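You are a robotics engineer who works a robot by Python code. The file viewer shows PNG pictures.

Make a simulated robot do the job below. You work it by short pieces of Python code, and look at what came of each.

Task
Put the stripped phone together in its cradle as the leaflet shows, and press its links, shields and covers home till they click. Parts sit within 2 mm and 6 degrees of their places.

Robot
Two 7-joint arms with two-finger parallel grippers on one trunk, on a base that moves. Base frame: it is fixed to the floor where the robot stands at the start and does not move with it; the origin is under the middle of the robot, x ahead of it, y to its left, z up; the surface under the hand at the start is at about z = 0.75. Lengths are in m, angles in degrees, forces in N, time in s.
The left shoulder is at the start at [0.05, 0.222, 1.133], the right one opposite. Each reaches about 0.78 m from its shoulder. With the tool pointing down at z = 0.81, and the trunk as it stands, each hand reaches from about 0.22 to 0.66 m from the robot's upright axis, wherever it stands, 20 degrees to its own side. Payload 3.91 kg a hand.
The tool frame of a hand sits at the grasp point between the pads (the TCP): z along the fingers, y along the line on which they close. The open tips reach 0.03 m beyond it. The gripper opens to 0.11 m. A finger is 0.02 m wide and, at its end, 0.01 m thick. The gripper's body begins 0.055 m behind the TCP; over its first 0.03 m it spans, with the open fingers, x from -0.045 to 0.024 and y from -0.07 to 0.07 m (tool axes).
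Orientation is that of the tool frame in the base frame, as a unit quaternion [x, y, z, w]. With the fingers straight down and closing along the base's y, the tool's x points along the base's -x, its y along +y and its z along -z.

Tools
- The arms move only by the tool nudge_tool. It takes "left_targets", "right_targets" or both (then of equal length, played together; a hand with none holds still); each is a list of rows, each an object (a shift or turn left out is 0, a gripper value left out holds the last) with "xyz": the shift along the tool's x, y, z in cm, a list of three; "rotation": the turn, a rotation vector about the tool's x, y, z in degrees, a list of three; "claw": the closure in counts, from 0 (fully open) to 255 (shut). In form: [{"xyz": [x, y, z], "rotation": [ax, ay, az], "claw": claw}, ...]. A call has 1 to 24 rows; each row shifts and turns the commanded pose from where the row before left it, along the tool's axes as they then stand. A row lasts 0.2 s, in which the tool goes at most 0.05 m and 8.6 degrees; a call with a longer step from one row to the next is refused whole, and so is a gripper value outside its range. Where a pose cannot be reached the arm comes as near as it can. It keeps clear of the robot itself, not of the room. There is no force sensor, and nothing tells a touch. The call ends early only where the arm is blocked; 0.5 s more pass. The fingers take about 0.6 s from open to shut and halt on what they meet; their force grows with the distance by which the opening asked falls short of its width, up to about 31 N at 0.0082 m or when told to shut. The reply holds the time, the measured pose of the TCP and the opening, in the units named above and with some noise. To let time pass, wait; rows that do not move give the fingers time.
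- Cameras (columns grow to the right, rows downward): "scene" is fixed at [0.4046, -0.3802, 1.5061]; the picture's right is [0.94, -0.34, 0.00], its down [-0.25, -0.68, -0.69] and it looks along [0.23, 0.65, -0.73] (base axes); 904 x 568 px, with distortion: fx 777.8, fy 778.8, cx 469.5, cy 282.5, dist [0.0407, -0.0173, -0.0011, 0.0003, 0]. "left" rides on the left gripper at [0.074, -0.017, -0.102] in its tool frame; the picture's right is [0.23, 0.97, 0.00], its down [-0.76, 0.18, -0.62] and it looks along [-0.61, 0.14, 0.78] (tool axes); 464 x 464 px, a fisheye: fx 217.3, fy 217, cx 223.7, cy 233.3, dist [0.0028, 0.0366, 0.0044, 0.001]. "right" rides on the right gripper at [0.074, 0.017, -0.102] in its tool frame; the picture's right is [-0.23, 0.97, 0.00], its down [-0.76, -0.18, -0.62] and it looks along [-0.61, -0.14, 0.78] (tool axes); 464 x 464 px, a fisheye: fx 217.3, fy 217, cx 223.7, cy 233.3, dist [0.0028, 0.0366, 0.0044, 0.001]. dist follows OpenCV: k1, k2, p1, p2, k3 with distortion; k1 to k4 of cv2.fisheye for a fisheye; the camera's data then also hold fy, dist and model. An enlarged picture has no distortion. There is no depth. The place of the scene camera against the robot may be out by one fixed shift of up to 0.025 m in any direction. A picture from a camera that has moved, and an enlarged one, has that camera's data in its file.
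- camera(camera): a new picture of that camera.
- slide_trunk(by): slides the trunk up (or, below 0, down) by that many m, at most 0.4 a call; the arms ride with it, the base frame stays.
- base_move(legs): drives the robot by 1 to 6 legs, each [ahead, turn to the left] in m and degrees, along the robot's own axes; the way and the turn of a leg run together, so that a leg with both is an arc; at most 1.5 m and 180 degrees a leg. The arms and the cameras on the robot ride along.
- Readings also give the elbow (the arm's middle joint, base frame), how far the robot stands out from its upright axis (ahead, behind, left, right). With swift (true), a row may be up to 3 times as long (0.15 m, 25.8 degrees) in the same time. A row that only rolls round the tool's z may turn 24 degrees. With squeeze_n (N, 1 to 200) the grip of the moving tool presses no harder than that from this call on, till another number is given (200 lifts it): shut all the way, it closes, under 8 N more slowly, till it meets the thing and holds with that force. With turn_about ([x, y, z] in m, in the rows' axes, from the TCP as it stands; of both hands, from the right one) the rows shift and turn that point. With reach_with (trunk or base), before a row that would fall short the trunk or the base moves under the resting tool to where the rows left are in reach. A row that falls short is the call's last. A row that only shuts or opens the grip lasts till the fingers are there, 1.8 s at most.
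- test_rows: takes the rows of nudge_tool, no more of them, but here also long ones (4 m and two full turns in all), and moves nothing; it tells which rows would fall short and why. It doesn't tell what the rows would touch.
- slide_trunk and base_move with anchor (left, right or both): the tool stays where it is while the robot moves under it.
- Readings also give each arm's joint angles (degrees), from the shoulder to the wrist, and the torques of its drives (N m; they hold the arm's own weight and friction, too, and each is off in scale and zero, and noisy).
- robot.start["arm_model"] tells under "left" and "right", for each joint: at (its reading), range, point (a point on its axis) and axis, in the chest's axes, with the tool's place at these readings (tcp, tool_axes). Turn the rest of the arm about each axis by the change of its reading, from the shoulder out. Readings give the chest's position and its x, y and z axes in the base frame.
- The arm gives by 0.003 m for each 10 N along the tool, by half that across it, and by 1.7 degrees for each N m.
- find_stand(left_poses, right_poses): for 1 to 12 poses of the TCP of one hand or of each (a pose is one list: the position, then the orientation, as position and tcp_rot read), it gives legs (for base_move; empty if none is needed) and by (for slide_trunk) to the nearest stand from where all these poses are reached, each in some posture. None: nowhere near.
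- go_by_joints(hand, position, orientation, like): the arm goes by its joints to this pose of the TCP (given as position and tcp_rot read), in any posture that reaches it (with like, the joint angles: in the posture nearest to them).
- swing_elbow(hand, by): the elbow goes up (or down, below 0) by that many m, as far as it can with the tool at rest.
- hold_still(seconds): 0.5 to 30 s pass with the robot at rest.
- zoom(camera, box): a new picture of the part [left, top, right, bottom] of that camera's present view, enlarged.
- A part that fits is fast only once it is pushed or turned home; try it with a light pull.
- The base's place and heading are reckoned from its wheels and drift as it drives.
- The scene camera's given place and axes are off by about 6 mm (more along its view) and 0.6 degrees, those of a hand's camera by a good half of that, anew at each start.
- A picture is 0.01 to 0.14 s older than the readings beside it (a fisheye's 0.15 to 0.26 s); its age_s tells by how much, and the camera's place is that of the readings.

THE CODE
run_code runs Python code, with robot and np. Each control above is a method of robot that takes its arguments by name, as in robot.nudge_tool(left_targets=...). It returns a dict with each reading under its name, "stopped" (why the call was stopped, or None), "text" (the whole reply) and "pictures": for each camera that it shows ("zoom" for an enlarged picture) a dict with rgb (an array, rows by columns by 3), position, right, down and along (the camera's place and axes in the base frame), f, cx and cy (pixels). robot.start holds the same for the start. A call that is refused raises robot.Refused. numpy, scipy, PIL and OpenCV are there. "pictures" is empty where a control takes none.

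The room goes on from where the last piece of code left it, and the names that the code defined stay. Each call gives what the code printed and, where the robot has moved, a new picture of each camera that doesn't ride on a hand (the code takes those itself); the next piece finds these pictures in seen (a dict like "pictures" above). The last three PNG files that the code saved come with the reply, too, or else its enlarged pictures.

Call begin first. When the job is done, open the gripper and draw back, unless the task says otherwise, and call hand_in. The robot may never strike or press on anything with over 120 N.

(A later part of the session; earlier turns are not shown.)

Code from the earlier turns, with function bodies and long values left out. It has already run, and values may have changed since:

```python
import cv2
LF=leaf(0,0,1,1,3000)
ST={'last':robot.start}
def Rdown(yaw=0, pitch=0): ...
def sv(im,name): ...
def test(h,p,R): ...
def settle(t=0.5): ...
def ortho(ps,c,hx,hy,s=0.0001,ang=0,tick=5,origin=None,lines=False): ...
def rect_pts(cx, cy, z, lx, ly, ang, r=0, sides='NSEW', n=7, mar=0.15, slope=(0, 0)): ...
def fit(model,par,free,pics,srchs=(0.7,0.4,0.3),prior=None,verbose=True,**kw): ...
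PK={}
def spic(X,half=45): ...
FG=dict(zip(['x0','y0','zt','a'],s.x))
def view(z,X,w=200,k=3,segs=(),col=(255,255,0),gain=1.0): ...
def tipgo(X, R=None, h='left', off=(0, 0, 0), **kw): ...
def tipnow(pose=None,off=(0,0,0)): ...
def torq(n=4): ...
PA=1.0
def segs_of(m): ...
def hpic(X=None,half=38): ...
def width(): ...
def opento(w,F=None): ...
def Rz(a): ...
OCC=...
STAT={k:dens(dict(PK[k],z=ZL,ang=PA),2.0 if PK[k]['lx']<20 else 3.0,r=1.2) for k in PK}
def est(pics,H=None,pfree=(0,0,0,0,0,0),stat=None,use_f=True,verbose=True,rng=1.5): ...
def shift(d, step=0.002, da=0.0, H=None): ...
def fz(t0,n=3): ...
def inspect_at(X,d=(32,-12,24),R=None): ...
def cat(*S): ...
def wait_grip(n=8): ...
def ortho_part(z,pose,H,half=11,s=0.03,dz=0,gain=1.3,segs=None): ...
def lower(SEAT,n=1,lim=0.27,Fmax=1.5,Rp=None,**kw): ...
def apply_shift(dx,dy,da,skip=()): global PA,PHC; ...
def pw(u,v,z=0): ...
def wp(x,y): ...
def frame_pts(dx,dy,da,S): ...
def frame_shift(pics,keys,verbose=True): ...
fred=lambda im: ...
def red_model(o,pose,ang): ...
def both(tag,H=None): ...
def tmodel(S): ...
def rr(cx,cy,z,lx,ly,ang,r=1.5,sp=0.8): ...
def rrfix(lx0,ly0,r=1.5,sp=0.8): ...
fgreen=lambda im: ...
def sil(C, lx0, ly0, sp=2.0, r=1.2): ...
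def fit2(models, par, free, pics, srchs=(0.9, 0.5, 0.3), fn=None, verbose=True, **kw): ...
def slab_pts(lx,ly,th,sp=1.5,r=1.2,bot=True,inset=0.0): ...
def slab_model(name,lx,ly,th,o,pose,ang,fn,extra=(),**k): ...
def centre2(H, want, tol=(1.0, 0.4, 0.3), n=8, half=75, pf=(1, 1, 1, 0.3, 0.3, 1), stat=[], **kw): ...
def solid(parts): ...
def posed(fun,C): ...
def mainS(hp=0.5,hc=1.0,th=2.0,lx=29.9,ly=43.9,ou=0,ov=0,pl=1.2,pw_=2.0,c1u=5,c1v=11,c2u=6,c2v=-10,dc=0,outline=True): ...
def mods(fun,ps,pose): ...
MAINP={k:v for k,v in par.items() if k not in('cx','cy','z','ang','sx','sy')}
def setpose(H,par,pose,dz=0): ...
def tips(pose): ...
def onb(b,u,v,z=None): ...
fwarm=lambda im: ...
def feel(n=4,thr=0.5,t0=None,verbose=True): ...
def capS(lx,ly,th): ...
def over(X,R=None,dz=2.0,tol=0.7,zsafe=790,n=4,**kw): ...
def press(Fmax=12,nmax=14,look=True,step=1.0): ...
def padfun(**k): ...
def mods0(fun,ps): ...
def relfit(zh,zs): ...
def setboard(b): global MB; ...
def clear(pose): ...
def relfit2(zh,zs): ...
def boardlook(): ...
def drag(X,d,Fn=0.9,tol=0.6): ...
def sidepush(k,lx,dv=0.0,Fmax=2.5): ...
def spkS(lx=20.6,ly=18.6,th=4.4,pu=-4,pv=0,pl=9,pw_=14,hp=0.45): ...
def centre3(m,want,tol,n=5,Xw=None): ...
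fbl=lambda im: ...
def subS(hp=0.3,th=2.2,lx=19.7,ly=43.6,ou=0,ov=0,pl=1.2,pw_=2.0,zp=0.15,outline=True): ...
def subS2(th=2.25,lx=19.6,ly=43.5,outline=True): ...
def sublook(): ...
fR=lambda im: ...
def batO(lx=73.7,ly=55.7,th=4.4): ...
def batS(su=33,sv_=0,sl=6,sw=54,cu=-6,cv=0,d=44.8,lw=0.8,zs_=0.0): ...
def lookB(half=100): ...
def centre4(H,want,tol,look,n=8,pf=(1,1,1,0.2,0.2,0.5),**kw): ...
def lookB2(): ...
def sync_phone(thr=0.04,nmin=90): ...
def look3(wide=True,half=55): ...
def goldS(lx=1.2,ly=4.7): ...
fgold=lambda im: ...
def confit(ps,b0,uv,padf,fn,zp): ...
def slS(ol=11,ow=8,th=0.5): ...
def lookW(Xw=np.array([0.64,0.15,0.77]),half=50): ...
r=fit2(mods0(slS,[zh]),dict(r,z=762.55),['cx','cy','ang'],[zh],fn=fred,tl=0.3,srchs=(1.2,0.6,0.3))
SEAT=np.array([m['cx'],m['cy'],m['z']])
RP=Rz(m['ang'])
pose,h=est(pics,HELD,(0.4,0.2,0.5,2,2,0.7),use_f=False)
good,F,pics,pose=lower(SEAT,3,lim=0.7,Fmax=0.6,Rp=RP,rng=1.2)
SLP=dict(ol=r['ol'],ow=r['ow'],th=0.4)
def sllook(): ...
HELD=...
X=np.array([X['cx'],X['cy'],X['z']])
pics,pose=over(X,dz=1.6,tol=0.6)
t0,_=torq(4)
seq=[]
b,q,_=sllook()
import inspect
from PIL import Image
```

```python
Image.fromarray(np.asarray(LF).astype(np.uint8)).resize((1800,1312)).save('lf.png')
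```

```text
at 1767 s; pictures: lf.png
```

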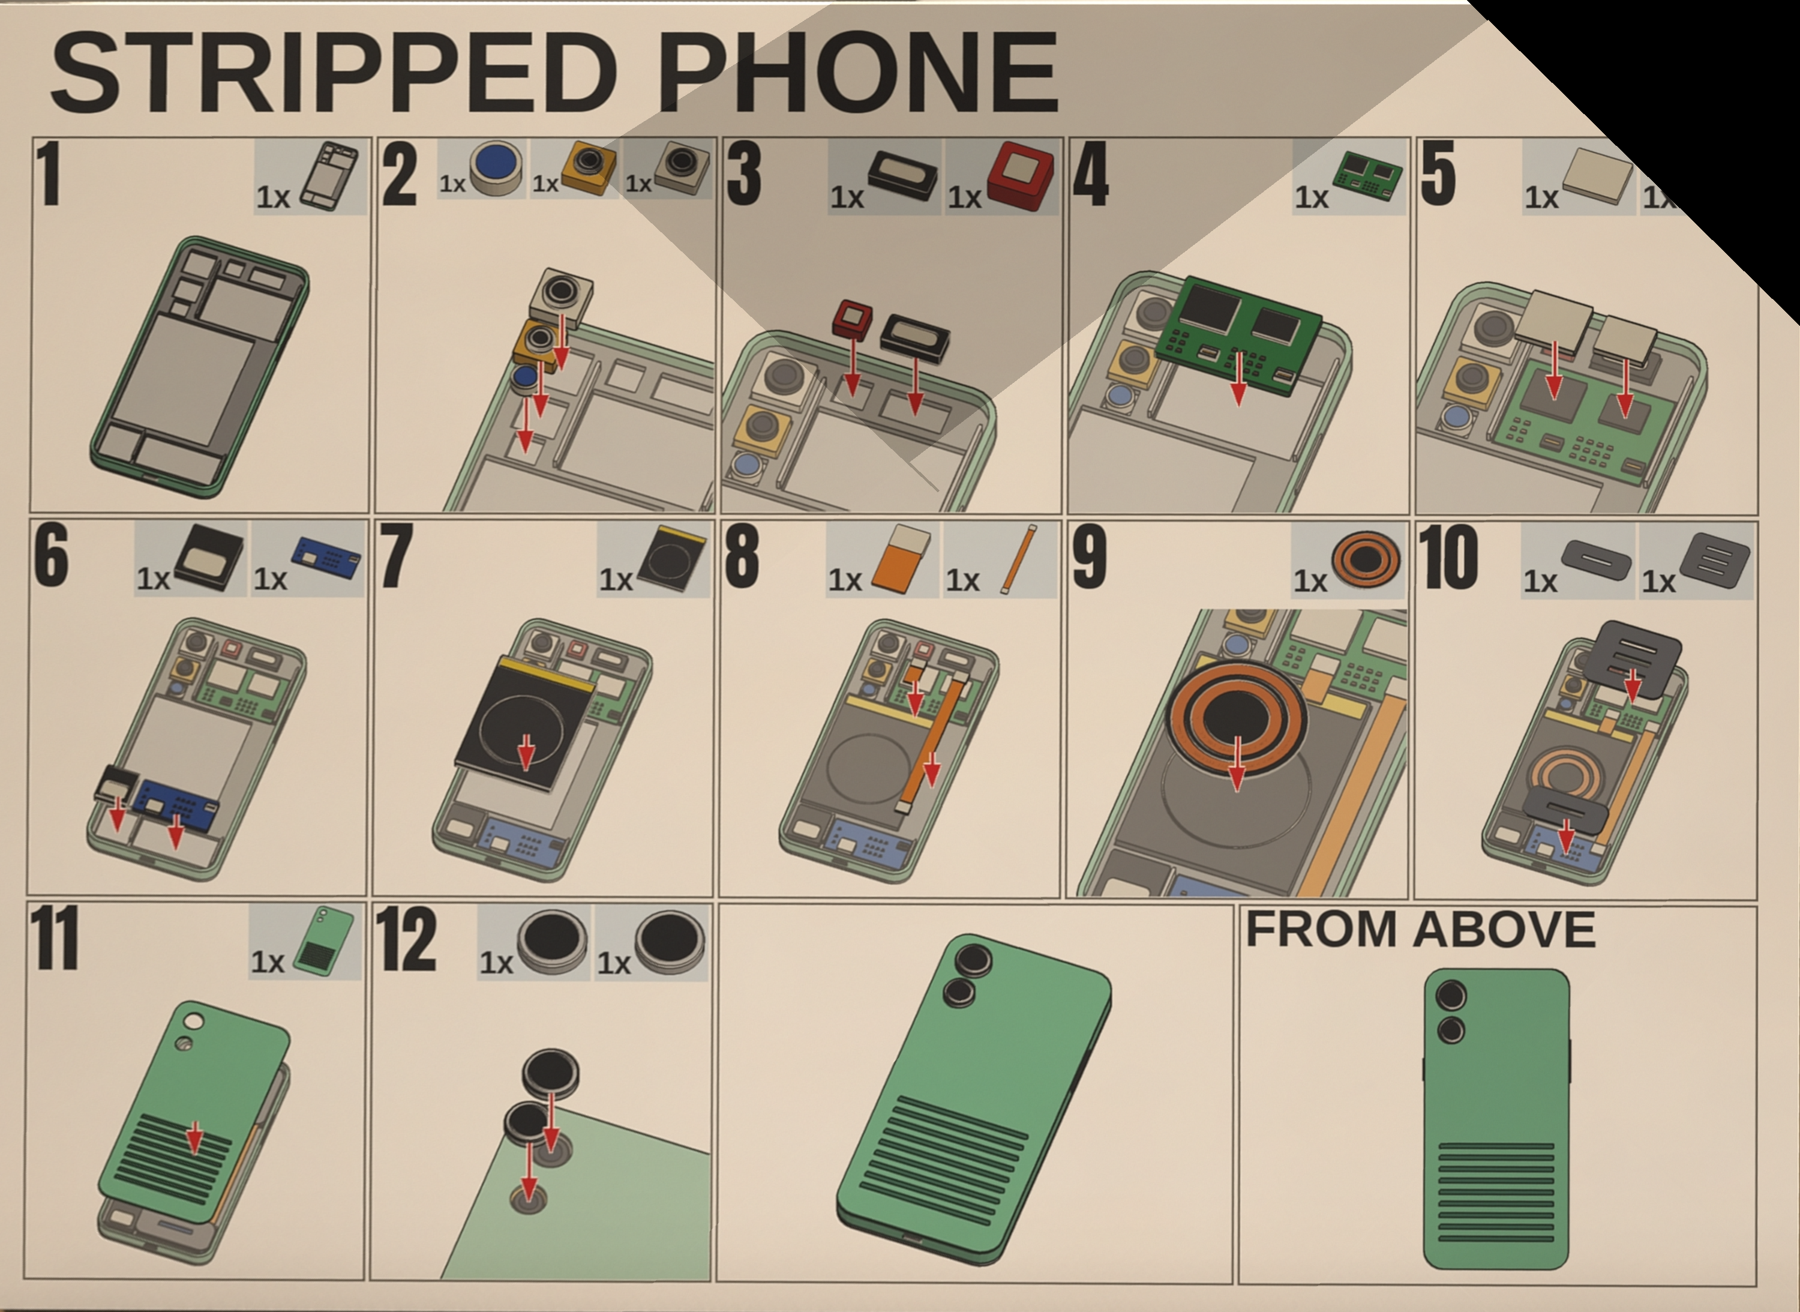

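```python
L=np.asarray(LF).astype(np.uint8)
Image.fromarray(L[860:1500,1190:2940]).save('lf.png')
r=robot.camera(camera='scene'); im=r['pictures']['scene']['rgb']
Image.fromarray(im).resize((1808,1136),Image.BICUBIC).save('a.png')
z=spic(np.array([0.716,-0.013,0.7625]),75)
sv(ortho(z,(0.716,-0.013,0.7625),0.06,0.02,s=0.00008).transpose(1,0,2)[::-1],'b.png')
print(tipnow(),width())
```

```text
[674.05 125.01 800.55] 0.0
at 1767 s; pictures: lf.png, a.png, b.png
```

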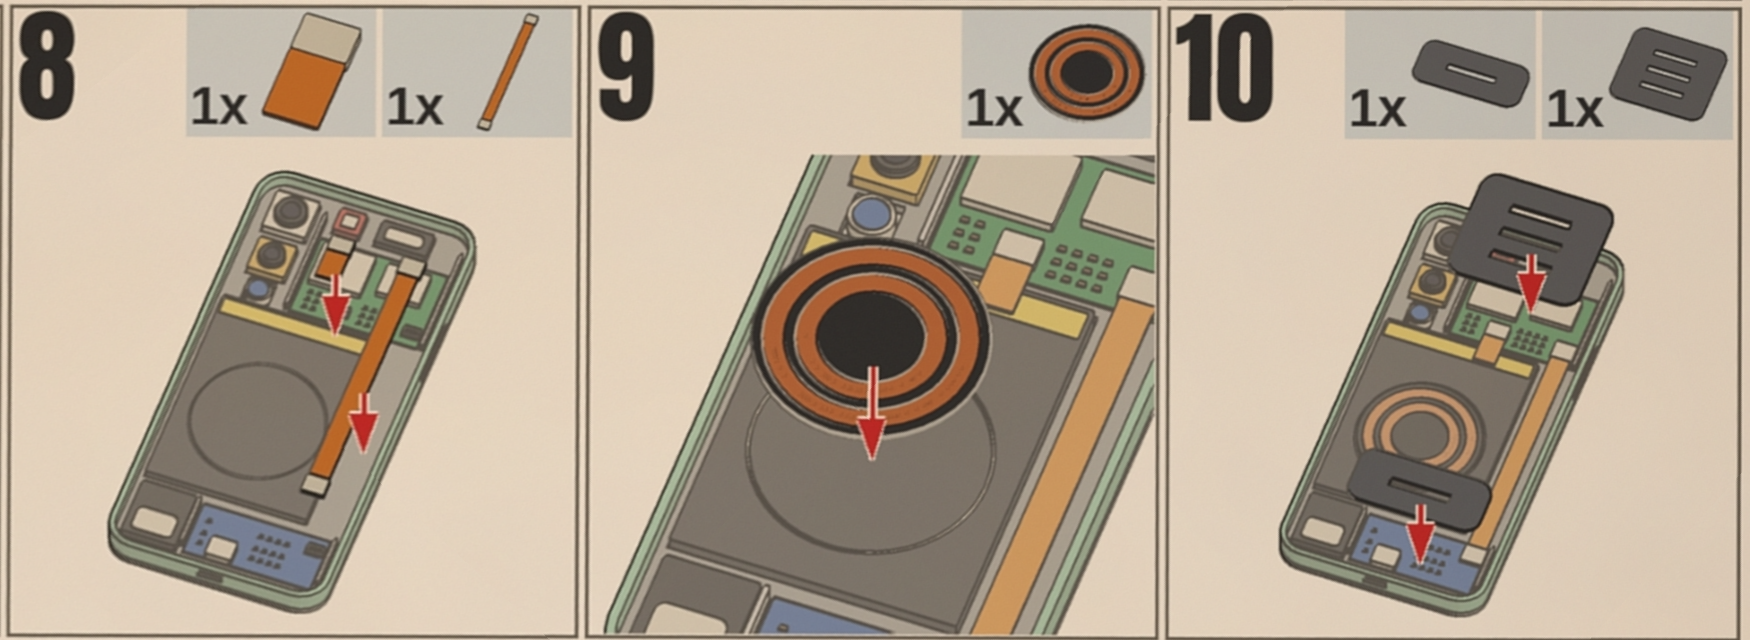

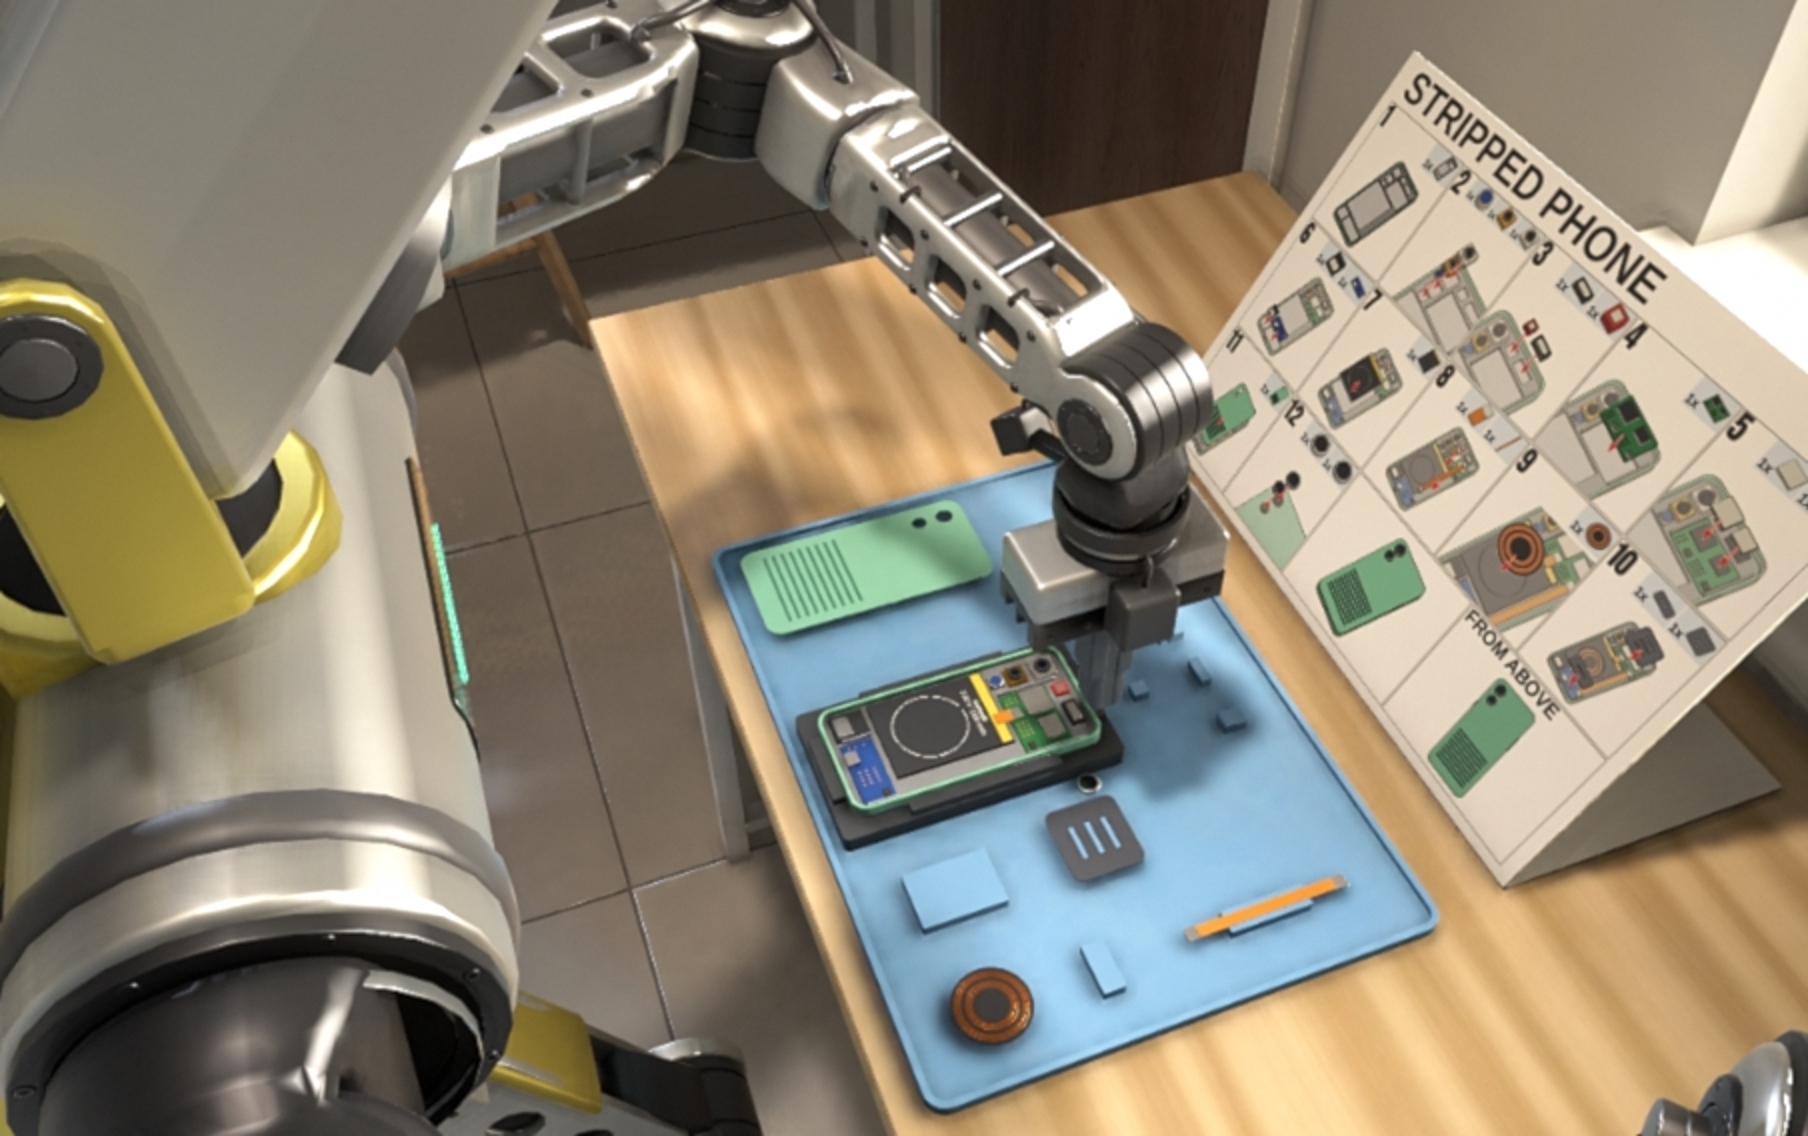

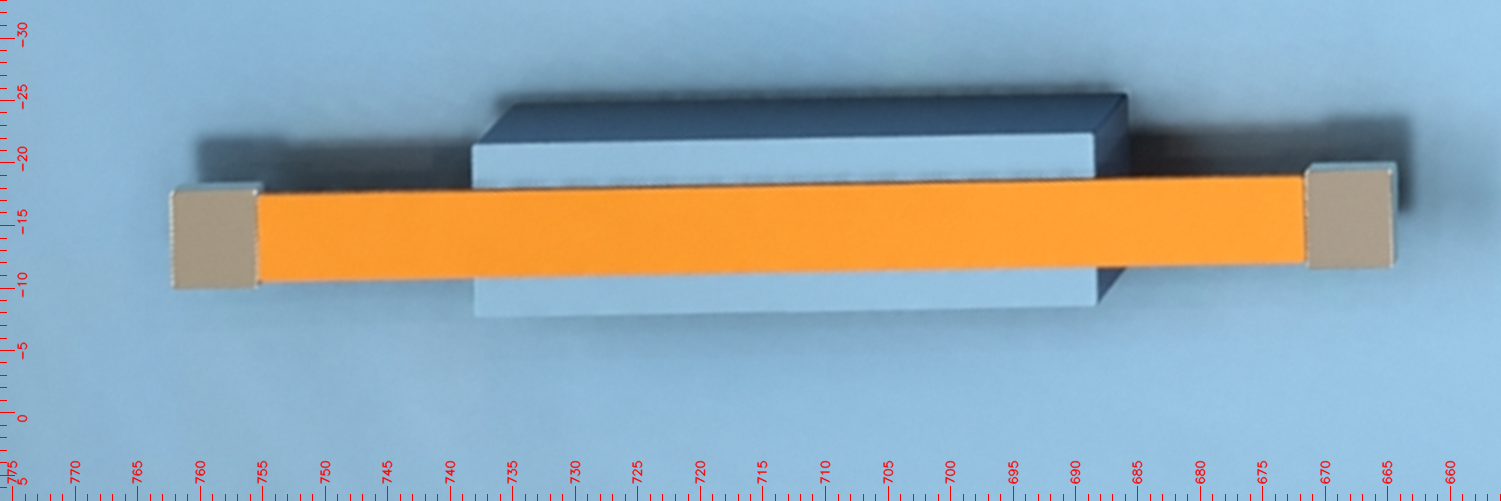

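```python
setboard(b); STAT.pop('mpads',None)
R=Rdown(-89)
for X in ([713,-10,762],[713,-10,800],[740,-30,795]):
    o=np.array([FG['x0'],FG['y0'],FG['zt']])/1000
    print(X,test('left',np.array(X)/1000-R.apply(o),R))
print(ST['last']['text'][:1500])
```

```text
[713, -10, 762] every row is in reach
[713, -10, 800] every row is in reach
[740, -30, 795] every row is in reach
time_s: 1766.9
left_position: [0.6757, 0.1245, 0.8302]
left_tcp_rot: [0.7, 0.714, -0.002, 0.001]
left_width: 0.0
left_joint angles: [83.4, 34.9, -102.0, 100.8, 81.6, -75.4, -21.1]
left_joint torques: [12.9, 1.28, 6.03, 0.01, 0.01, 0.02, 0.02]
left_elbow: [0.549, 0.3751, 1.0952]
right_position: [0.6053, -0.3322, 1.0006]
right_tcp_rot: [0.002, 1.0, 0.0, 0.0]
right_width: 0.1098
right_joint angles: [83.7, 76.0, -70.1, 118.4, -84.7, 102.8, -137.2]
right_joint torques: [8.05, 0.57, 5.19, -1.06, 0.02, -0.1, -0.1]
right_elbow: [0.3868, -0.5033, 1.1245]
trunk travel left (down, up): [-0.373, 0.109]
robot x, y, heading: [0.2461, -0.0016, -0.0]
stands out: [0.484, 0.293, 0.441, 0.572]
chest position: [0.246, 0.0008, 1.1288]
chest axes: [[1.0, -0.0032, 0.0], [0.0032, 1.0, 0.0], [0.0, 0.0, 1.0]]
at 1767 s; pictures: scene
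```

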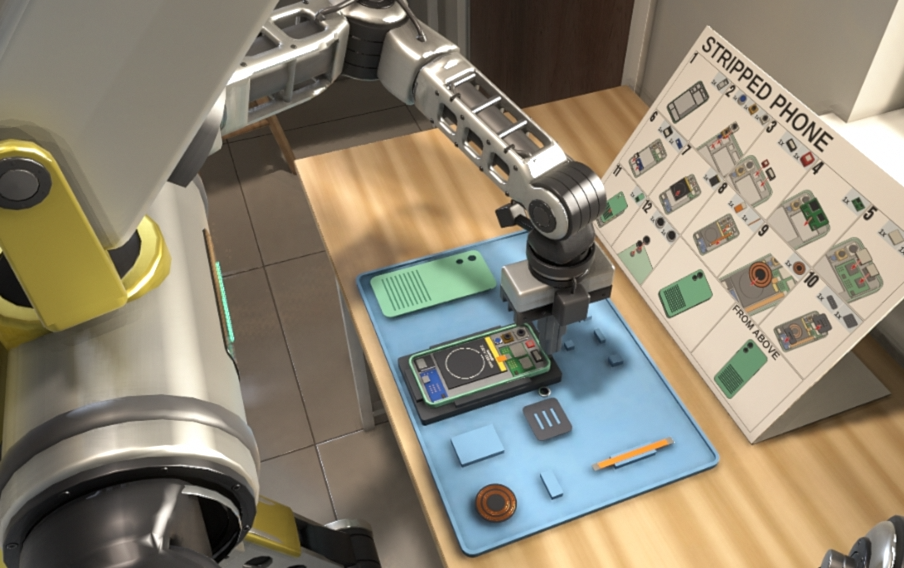

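```python
m=onb(b,-13,6,773.6); X=np.array([m['cx'],m['cy'],773.6])
pics,pose=over(X,dz=1.6,tol=0.7)
F,t0=feel(5,thr=1.5)
for i in range(2):
    shift([0,1.0,0]); print('drag F',fz(t0,3).round(1))
shift([0,0,4.0],0.003)
b,q,_=sllook()
```

```text
dtip [0.32 0.54 0.07] sd [0.02 0.02 0.04] drot [-0.13 -0.    0.03] [('ls', 208, 0.08), ('ls', 360, 0.09)]
over err [0.36 0.57 0.02]
F [0.  0.1 0.1] cmd z 774.21
F [0.3 0.3 2.2] cmd z 773.21
drag F [0.2 0.1 2.2]
drag F [-0.5 -1.7  3. ]
  dtip [-0.21 -0.96  0.01] sd [0.02 0.04 0.07] drot [0.05 0.12 0.12] [('ls', 110, 0.05), ('ls', 423, 0.07)]
{'cx': 642.83, 'cy': 142.65, 'z': 771.1, 'ang': 1.08} n [87, 90] med 0.04
{'cx': 626.95, 'cy': 147.96, 'z': 773.93, 'ang': 2.34, 'sx': -1.82, 'sy': -1.16} n [35, 42] med 0.034
  rel [-15.78   5.61   3.28] 1.27
at 1784 s; pictures: scene, a.png
```

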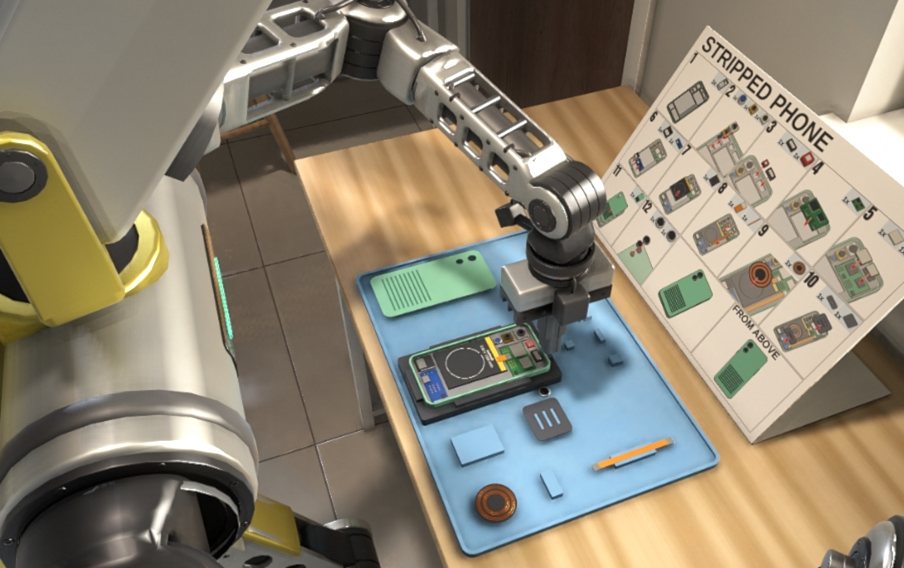

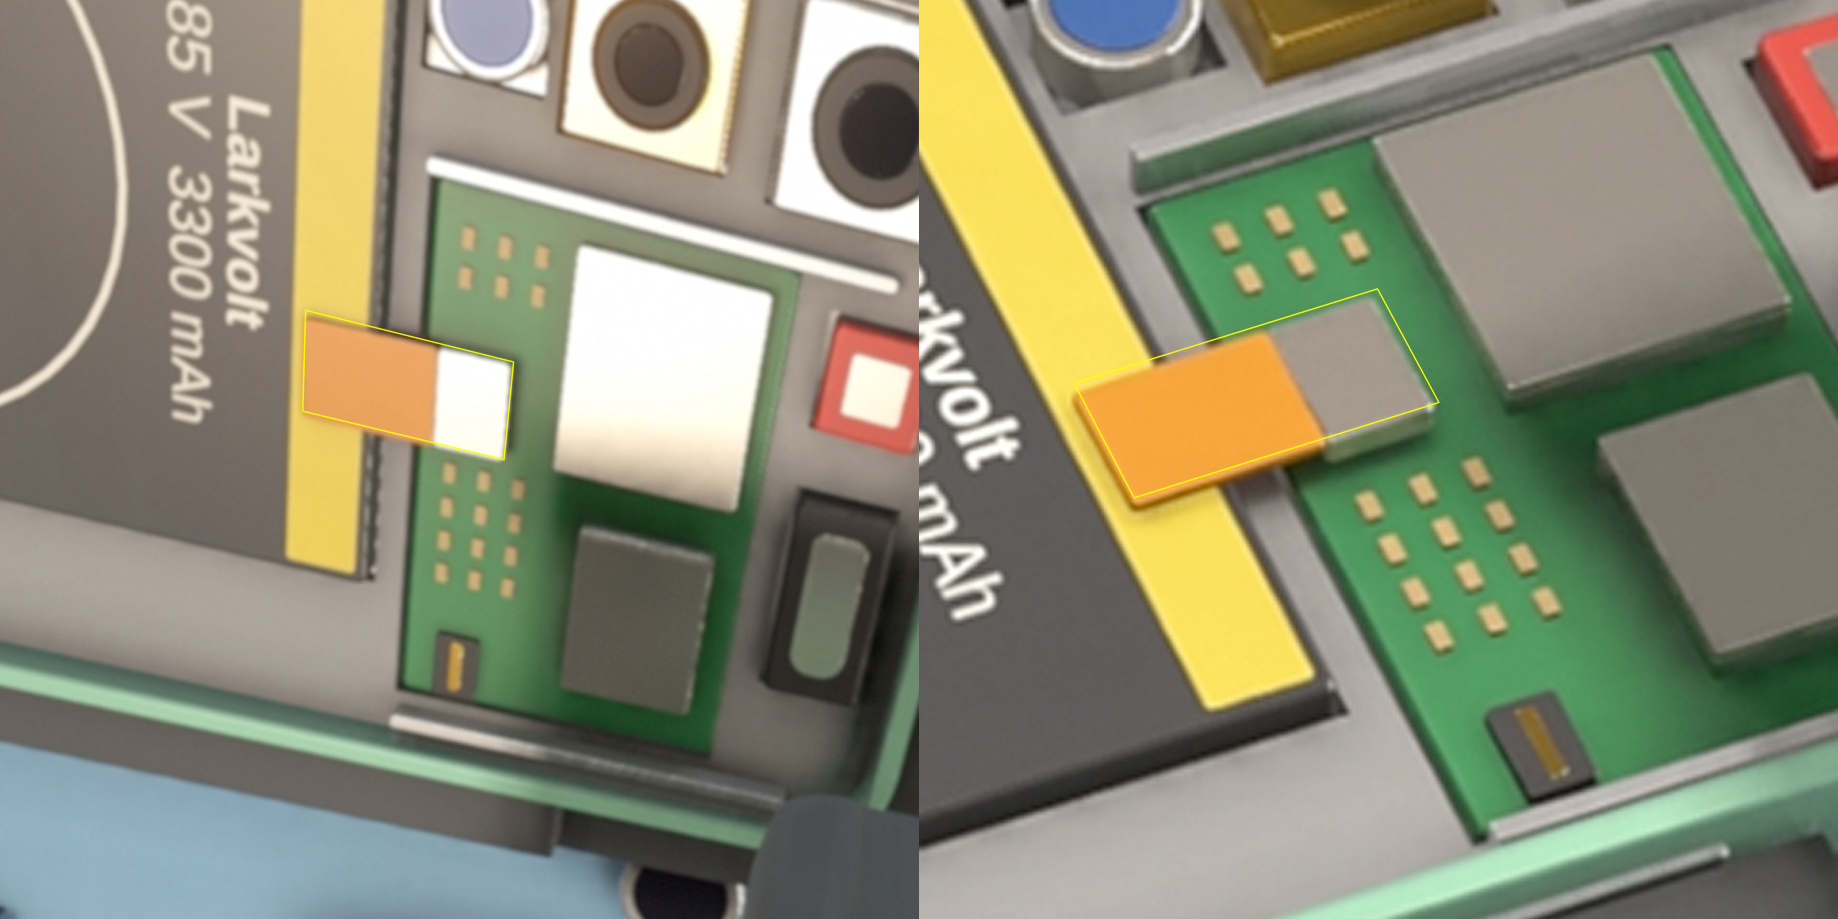

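```python
setboard(b); STAT.pop('mpads',None)
zsL=[spic(np.array([x,-0.014,0.7615]),45) for x in (0.685,0.742)]
tipgo([674,125,805]); tipgo([713,-25,805],Rdown(-89)); opento(106,10); tipgo([713,-22,775],step=0.01); settle()
zh=[hpic(np.array([x,-0.014,0.7615]),45) for x in (0.668,0.713,0.758)]
zs=spic(np.array([0.713,-0.014,0.7615]),75)
r=robot.camera(camera='left')
sv(np.hstack([cv2.resize(z['rgb'],(640,640)) for z in zh]),'a.png')
sv(np.hstack([cv2.resize(zs['rgb'],(1170,735)),cv2.resize(r['pictures']['left']['rgb'],(735,735))]),'b.png')
```

```text
at 1791 s; pictures: scene, a.png, b.png
```

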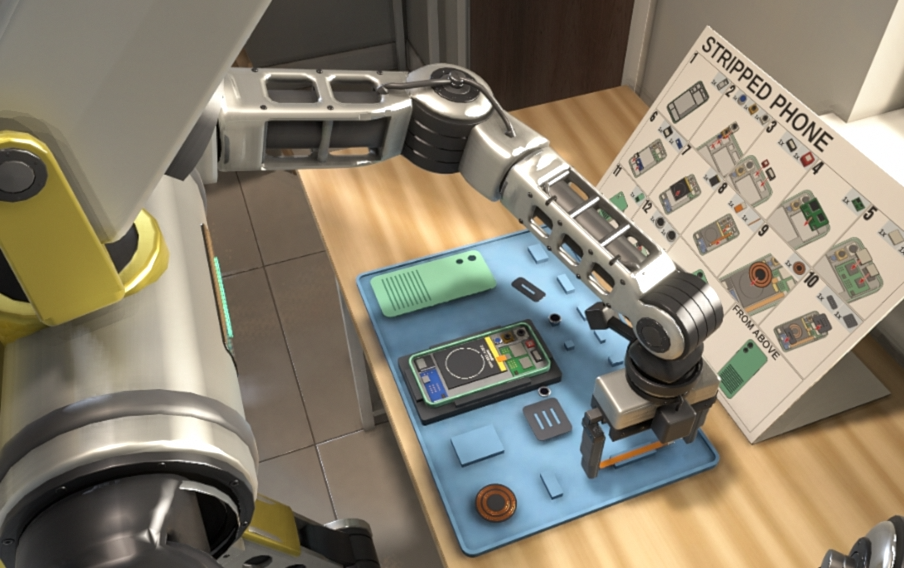

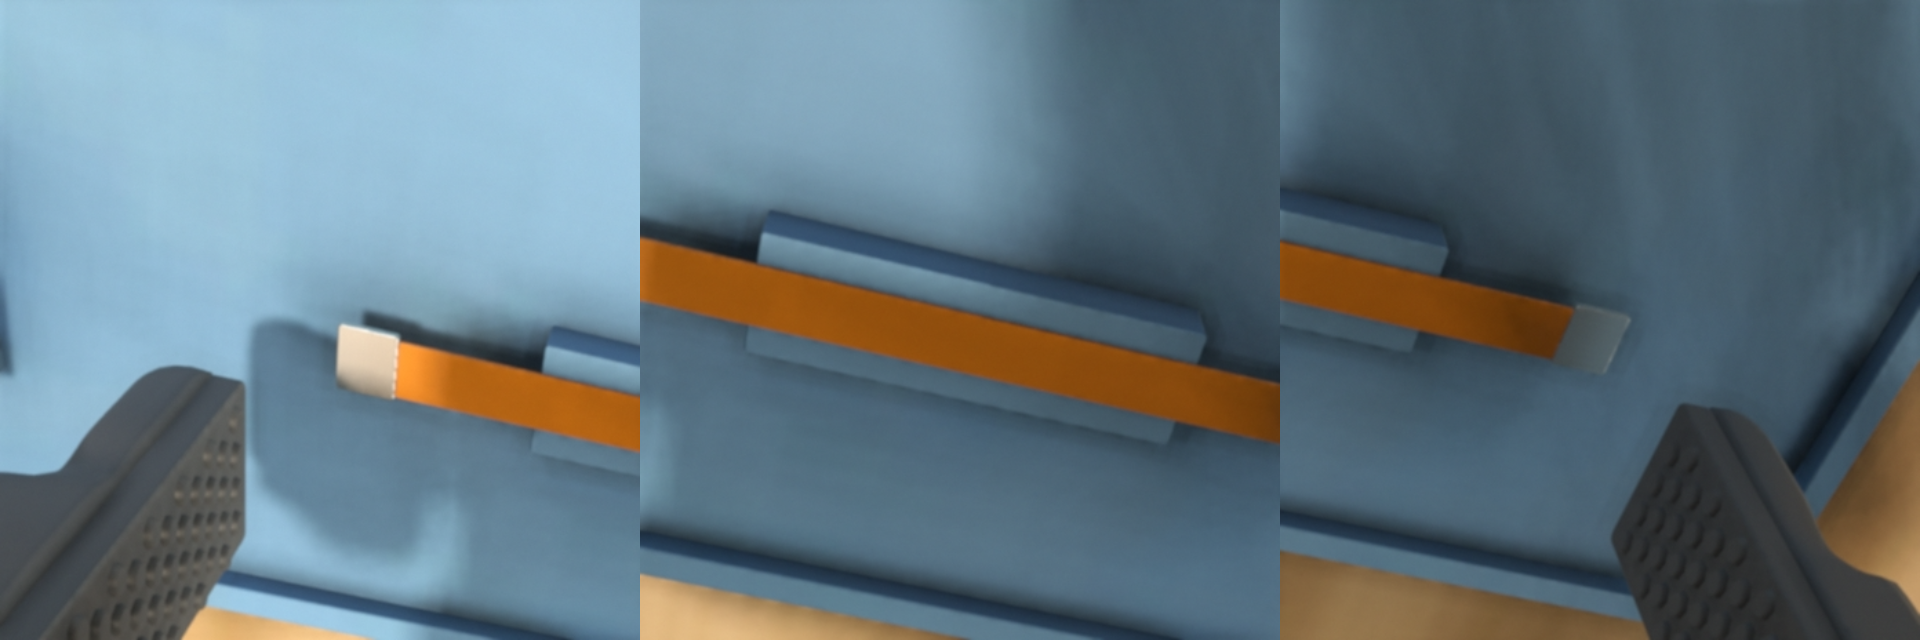

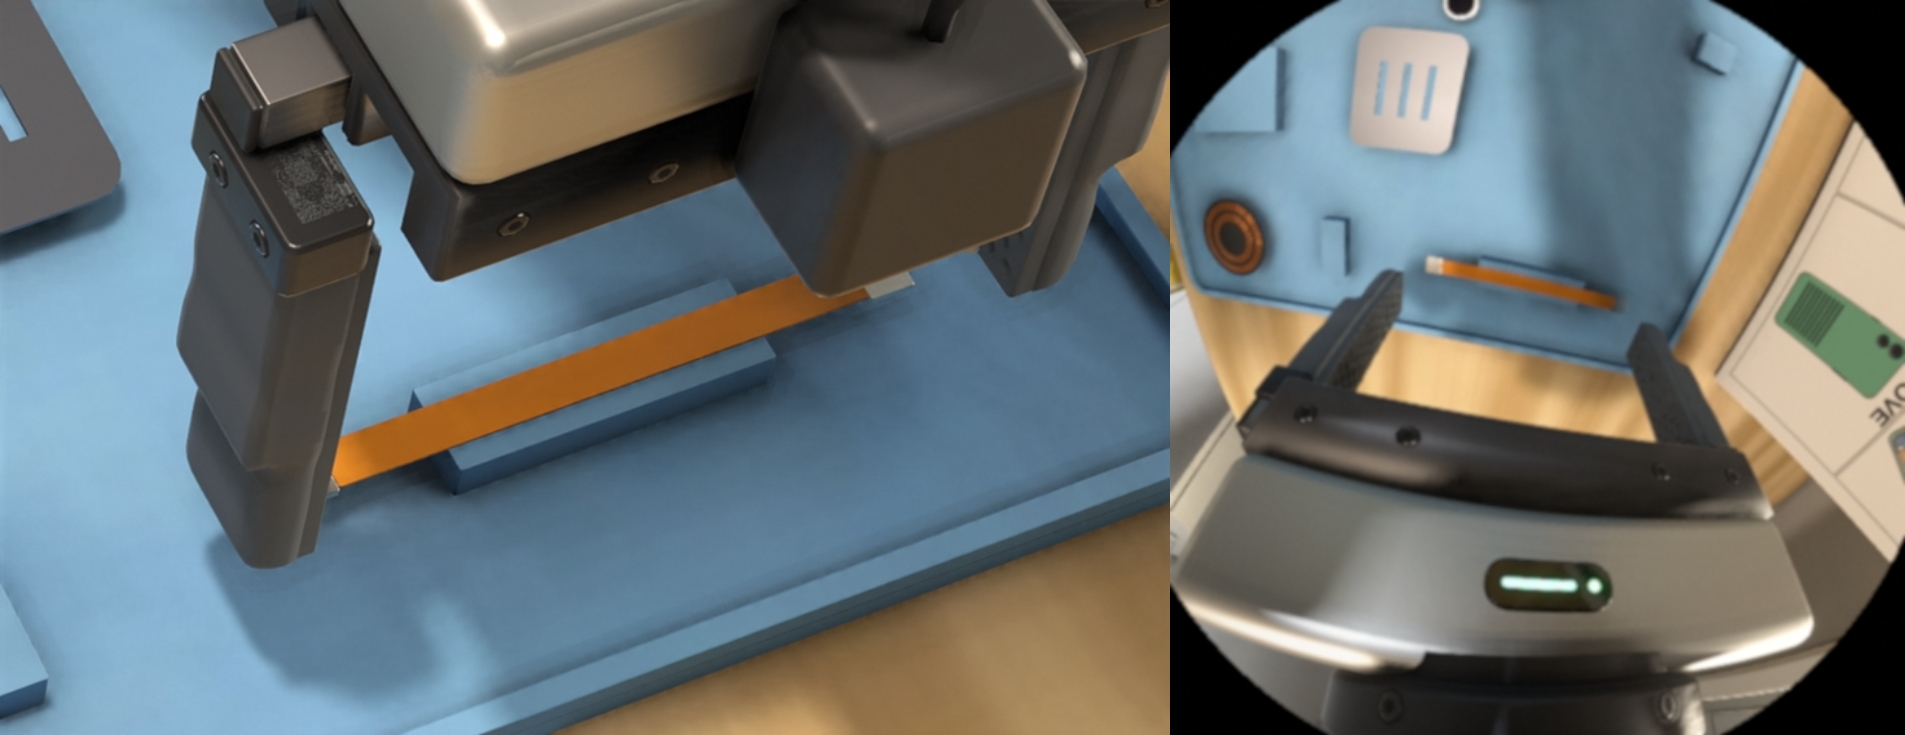

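```python
ims=[view(zsL[0],[0.668,-0.0155,0.762],240,4,gain=1.2),view(zsL[1],[0.758,-0.014,0.762],240,4,gain=1.2)]
sv(np.hstack(ims),'a.png')
def llS(ol=84,ow=7,th=0.4,**k): return solid([(0,0,-th,0,ol,ow,-1,(40,6),0.6)])
def stS(lx=50,ly=14,h=8,**k):
    P,N,T,Fv=solid([(0,0,-h,0,lx,ly,-1,(20,8),0.8)]); return P,N,T,Fv
zs0=z
q=fit2(mods0(llS,zsL),dict(cx=713.5,cy=-14.7,z=762.4,ang=1.0,sx=0,sy=0,ol=84,ow=7,th=0.4),['cx','cy','ang','ol','ow'],zsL,fn=fwarm,tl=0.3,srchs=(1.0,0.5,0.3))
# stand: south and west faces, top and bottom edges
def stand(cx,cy,z,ang,lx,ly,**k):
    return cat(rect_pts(cx,cy,z,lx,ly,ang,r=0.5,sides='EW',n=20),rect_pts(cx,cy,753.9,lx,ly,ang,r=0.5,sides='E',n=20),
      rect_pts(cx,cy-5.3,z,lx,3,ang,r=0.3,sides='NS',n=4),rect_pts(cx,cy+5.3,z,lx,3,ang,r=0.3,sides='NS',n=4),rect_pts(cx,cy-5.3,753.9,lx,3,ang,r=0.3,sides='S',n=4))
s=fit(stand,dict(cx=713.2,cy=-15.1,z=762,ang=1.0,lx=49.6,ly=13.8),['cx','cy','z','ang','lx','ly'],zsL+[zs0],srchs=(1.0,0.5,0.3))
S=segs_of(dict(s))+segs_of(dict(s,z=753.9))+segs_of(dict(q,lx=q['ol'],ly=q['ow']))
sv(np.hstack([view(zsL[0],[0.685,-0.0155,0.760],480,2,S,gain=1.2),view(zsL[1],[0.742,-0.014,0.760],480,2,S,gain=1.2)]),'b.png')
```

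```text
{'cx': 713.64, 'cy': -14.57, 'ang': 1.01, 'ol': 83.59, 'ow': 6.81} n [70, 72] med 0.005
{'cx': 713.47, 'cy': -14.82, 'z': 762.16, 'ang': 1.02, 'lx': 49.63, 'ly': 13.85} n 233 med 0.022
at 1791 s; pictures: a.png, b.png
```

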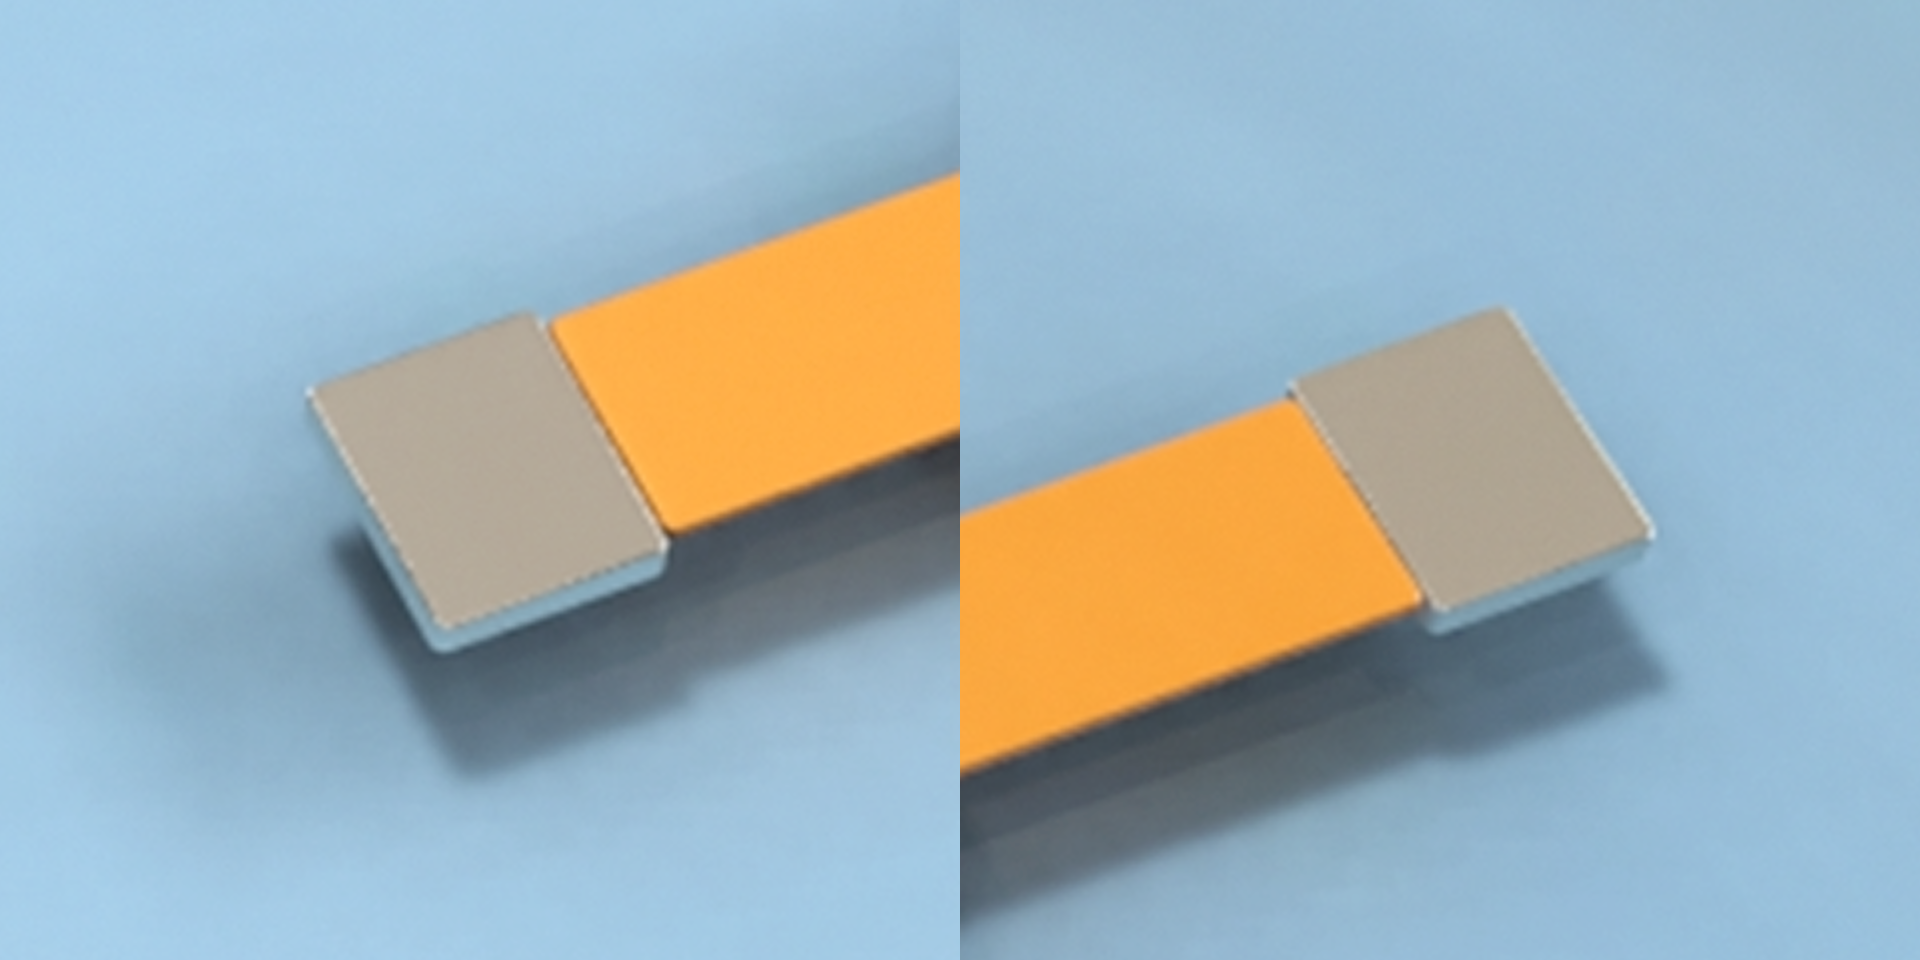

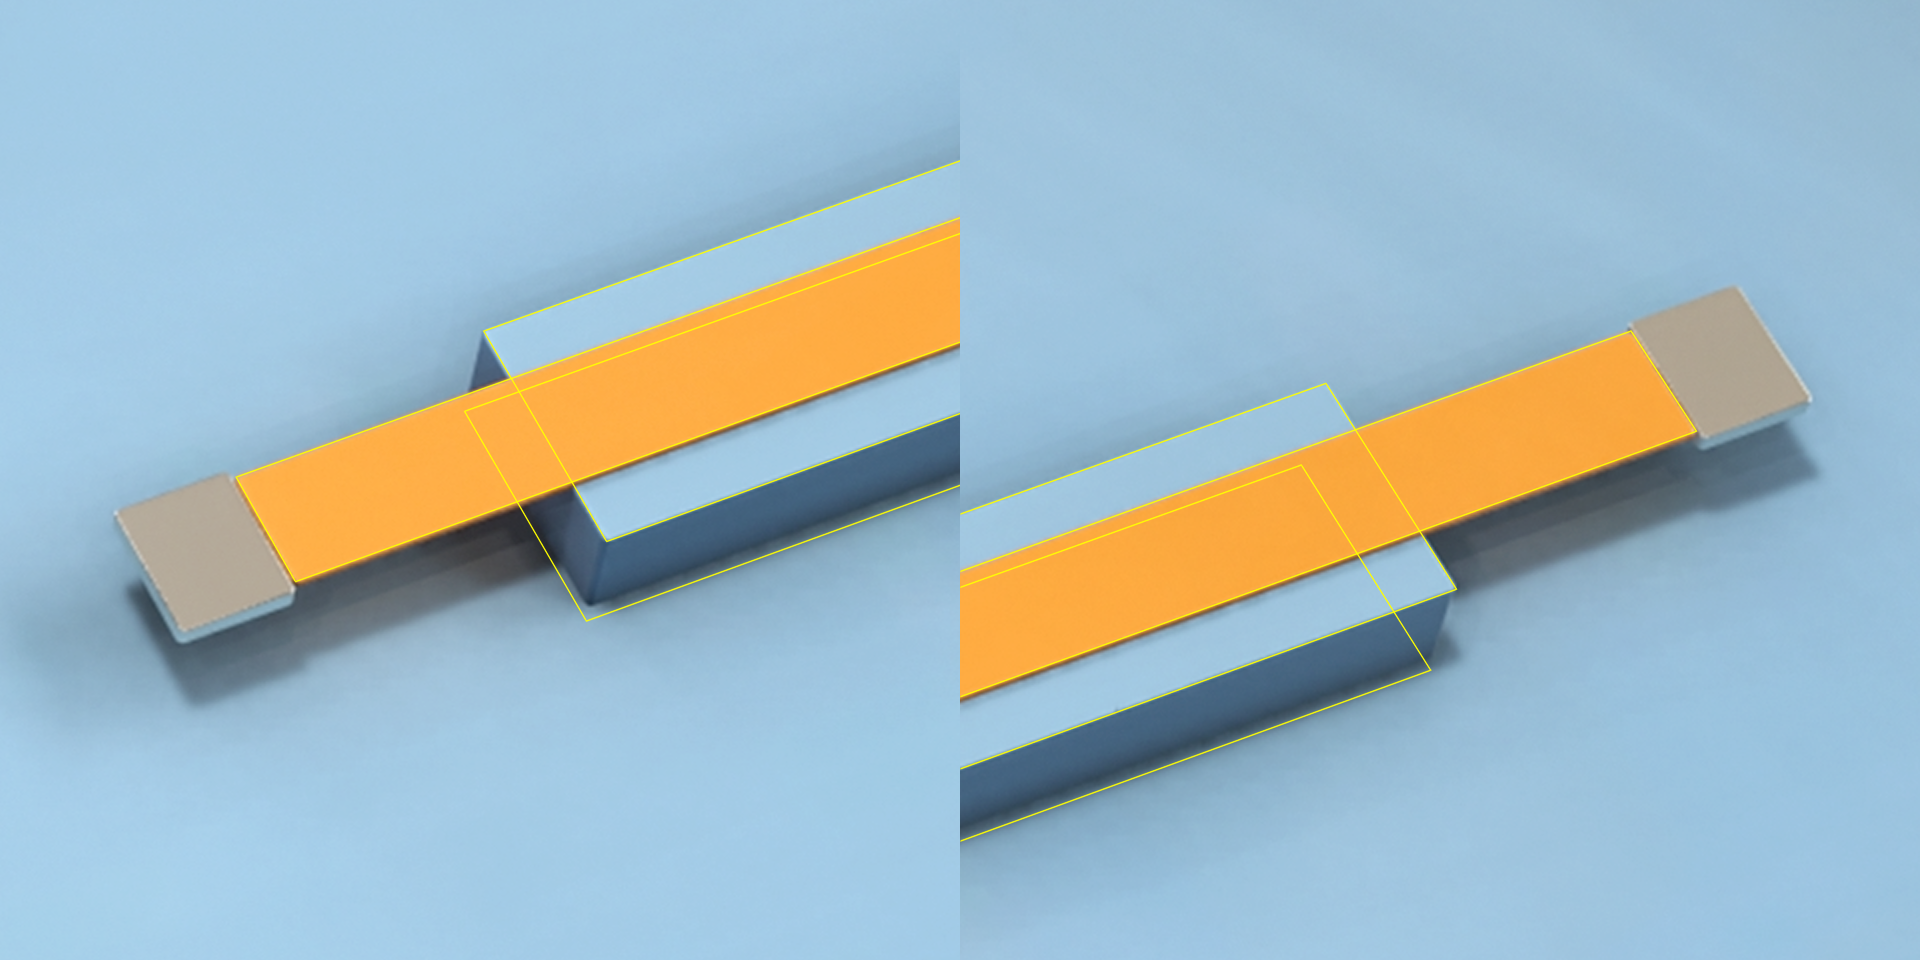

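```python
s=fit(stand,dict(cx=713.95,cy=-14.2,z=760.9,ang=1.0,lx=49.7,ly=13.9),['cx','cy','z','ang','lx','ly'],zsL+[zs0],srchs=(0.4,0.3,0.2))
zt=s['z']+0.45
q=fit2(mods0(llS,zsL),dict(cx=714.0,cy=-14.1,z=zt,ang=1.0,sx=0,sy=0,ol=84,ow=7,th=0.4),['cx','cy','ang','ol','ow'],zsL,fn=fwarm,tl=0.3,srchs=(1.0,0.5,0.3))
def headS(D=45.5,hl=7,hw=8,hh=1.6,ht=0,**k): return solid([(sg*D,0,ht-hh,ht,hl,hw,-1,(6,6),0.6) for sg in(-1,1)])
def llsegs(q,D=45.5,hl=7,hw=8,hh=1.6):
    S=segs_of(dict(q,lx=84,ly=7))
    for sg in(-1,1):
        for dz in(0,-hh): S+=segs_of(dict(onb(q,sg*D,0,q['z']+dz),lx=hl,ly=hw))
    return S
S=llsegs(q)+segs_of(s)+segs_of(dict(s,z=753.9))
sv(np.hstack([view(zsL[0],[0.675,-0.0155,0.760],400,2.4,S,gain=1.2),view(zsL[1],[0.752,-0.014,0.760],400,2.4,S,gain=1.2)]),'b.png')
STAT['lst']=rect_pts(s['cx'],s['cy'],s['z'],s['lx'],s['ly'],s['ang'],r=0.5,sides='EW',n=30)
STAT['lst']=cat(STAT['lst'],*[rect_pts(**{k:v for k,v in dict(onb(s,0,sg*5.3),lx=s['lx'],ly=3).items()},r=0.3,sides='NS',n=5) for sg in(-1,1)])
zh2=zh+[zs]
pose,_=est(zh2,None,stat=['lst'],use_f=True)
sv(np.hstack([view(z,[x,-0.014,0.761],320,2,S,gain=1.4) for z,x in zip(zh,(0.672,0.713,0.755))]),'a.png')
```

```text
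{'cx': 714.02, 'cy': -14.22, 'z': 760.93, 'ang': 1.0, 'lx': 49.69, 'ly': 13.87} n 206 med 0.017
{'cx': 714.09, 'cy': -14.06, 'ang': 1.01, 'ol': 83.7, 'ow': 6.82} n [70, 72] med 0.005
  dtip [-0.27 -0.59  0.55] sd [0.05 0.05 0.11] drot [-0.    0.13  0.08] [('ls', 18, 0.07), ('ls', 80, 0.02), ('ls', 27, 0.02), ('sf', 7, 0.06)]
at 1791 s; pictures: b.png, a.png
```

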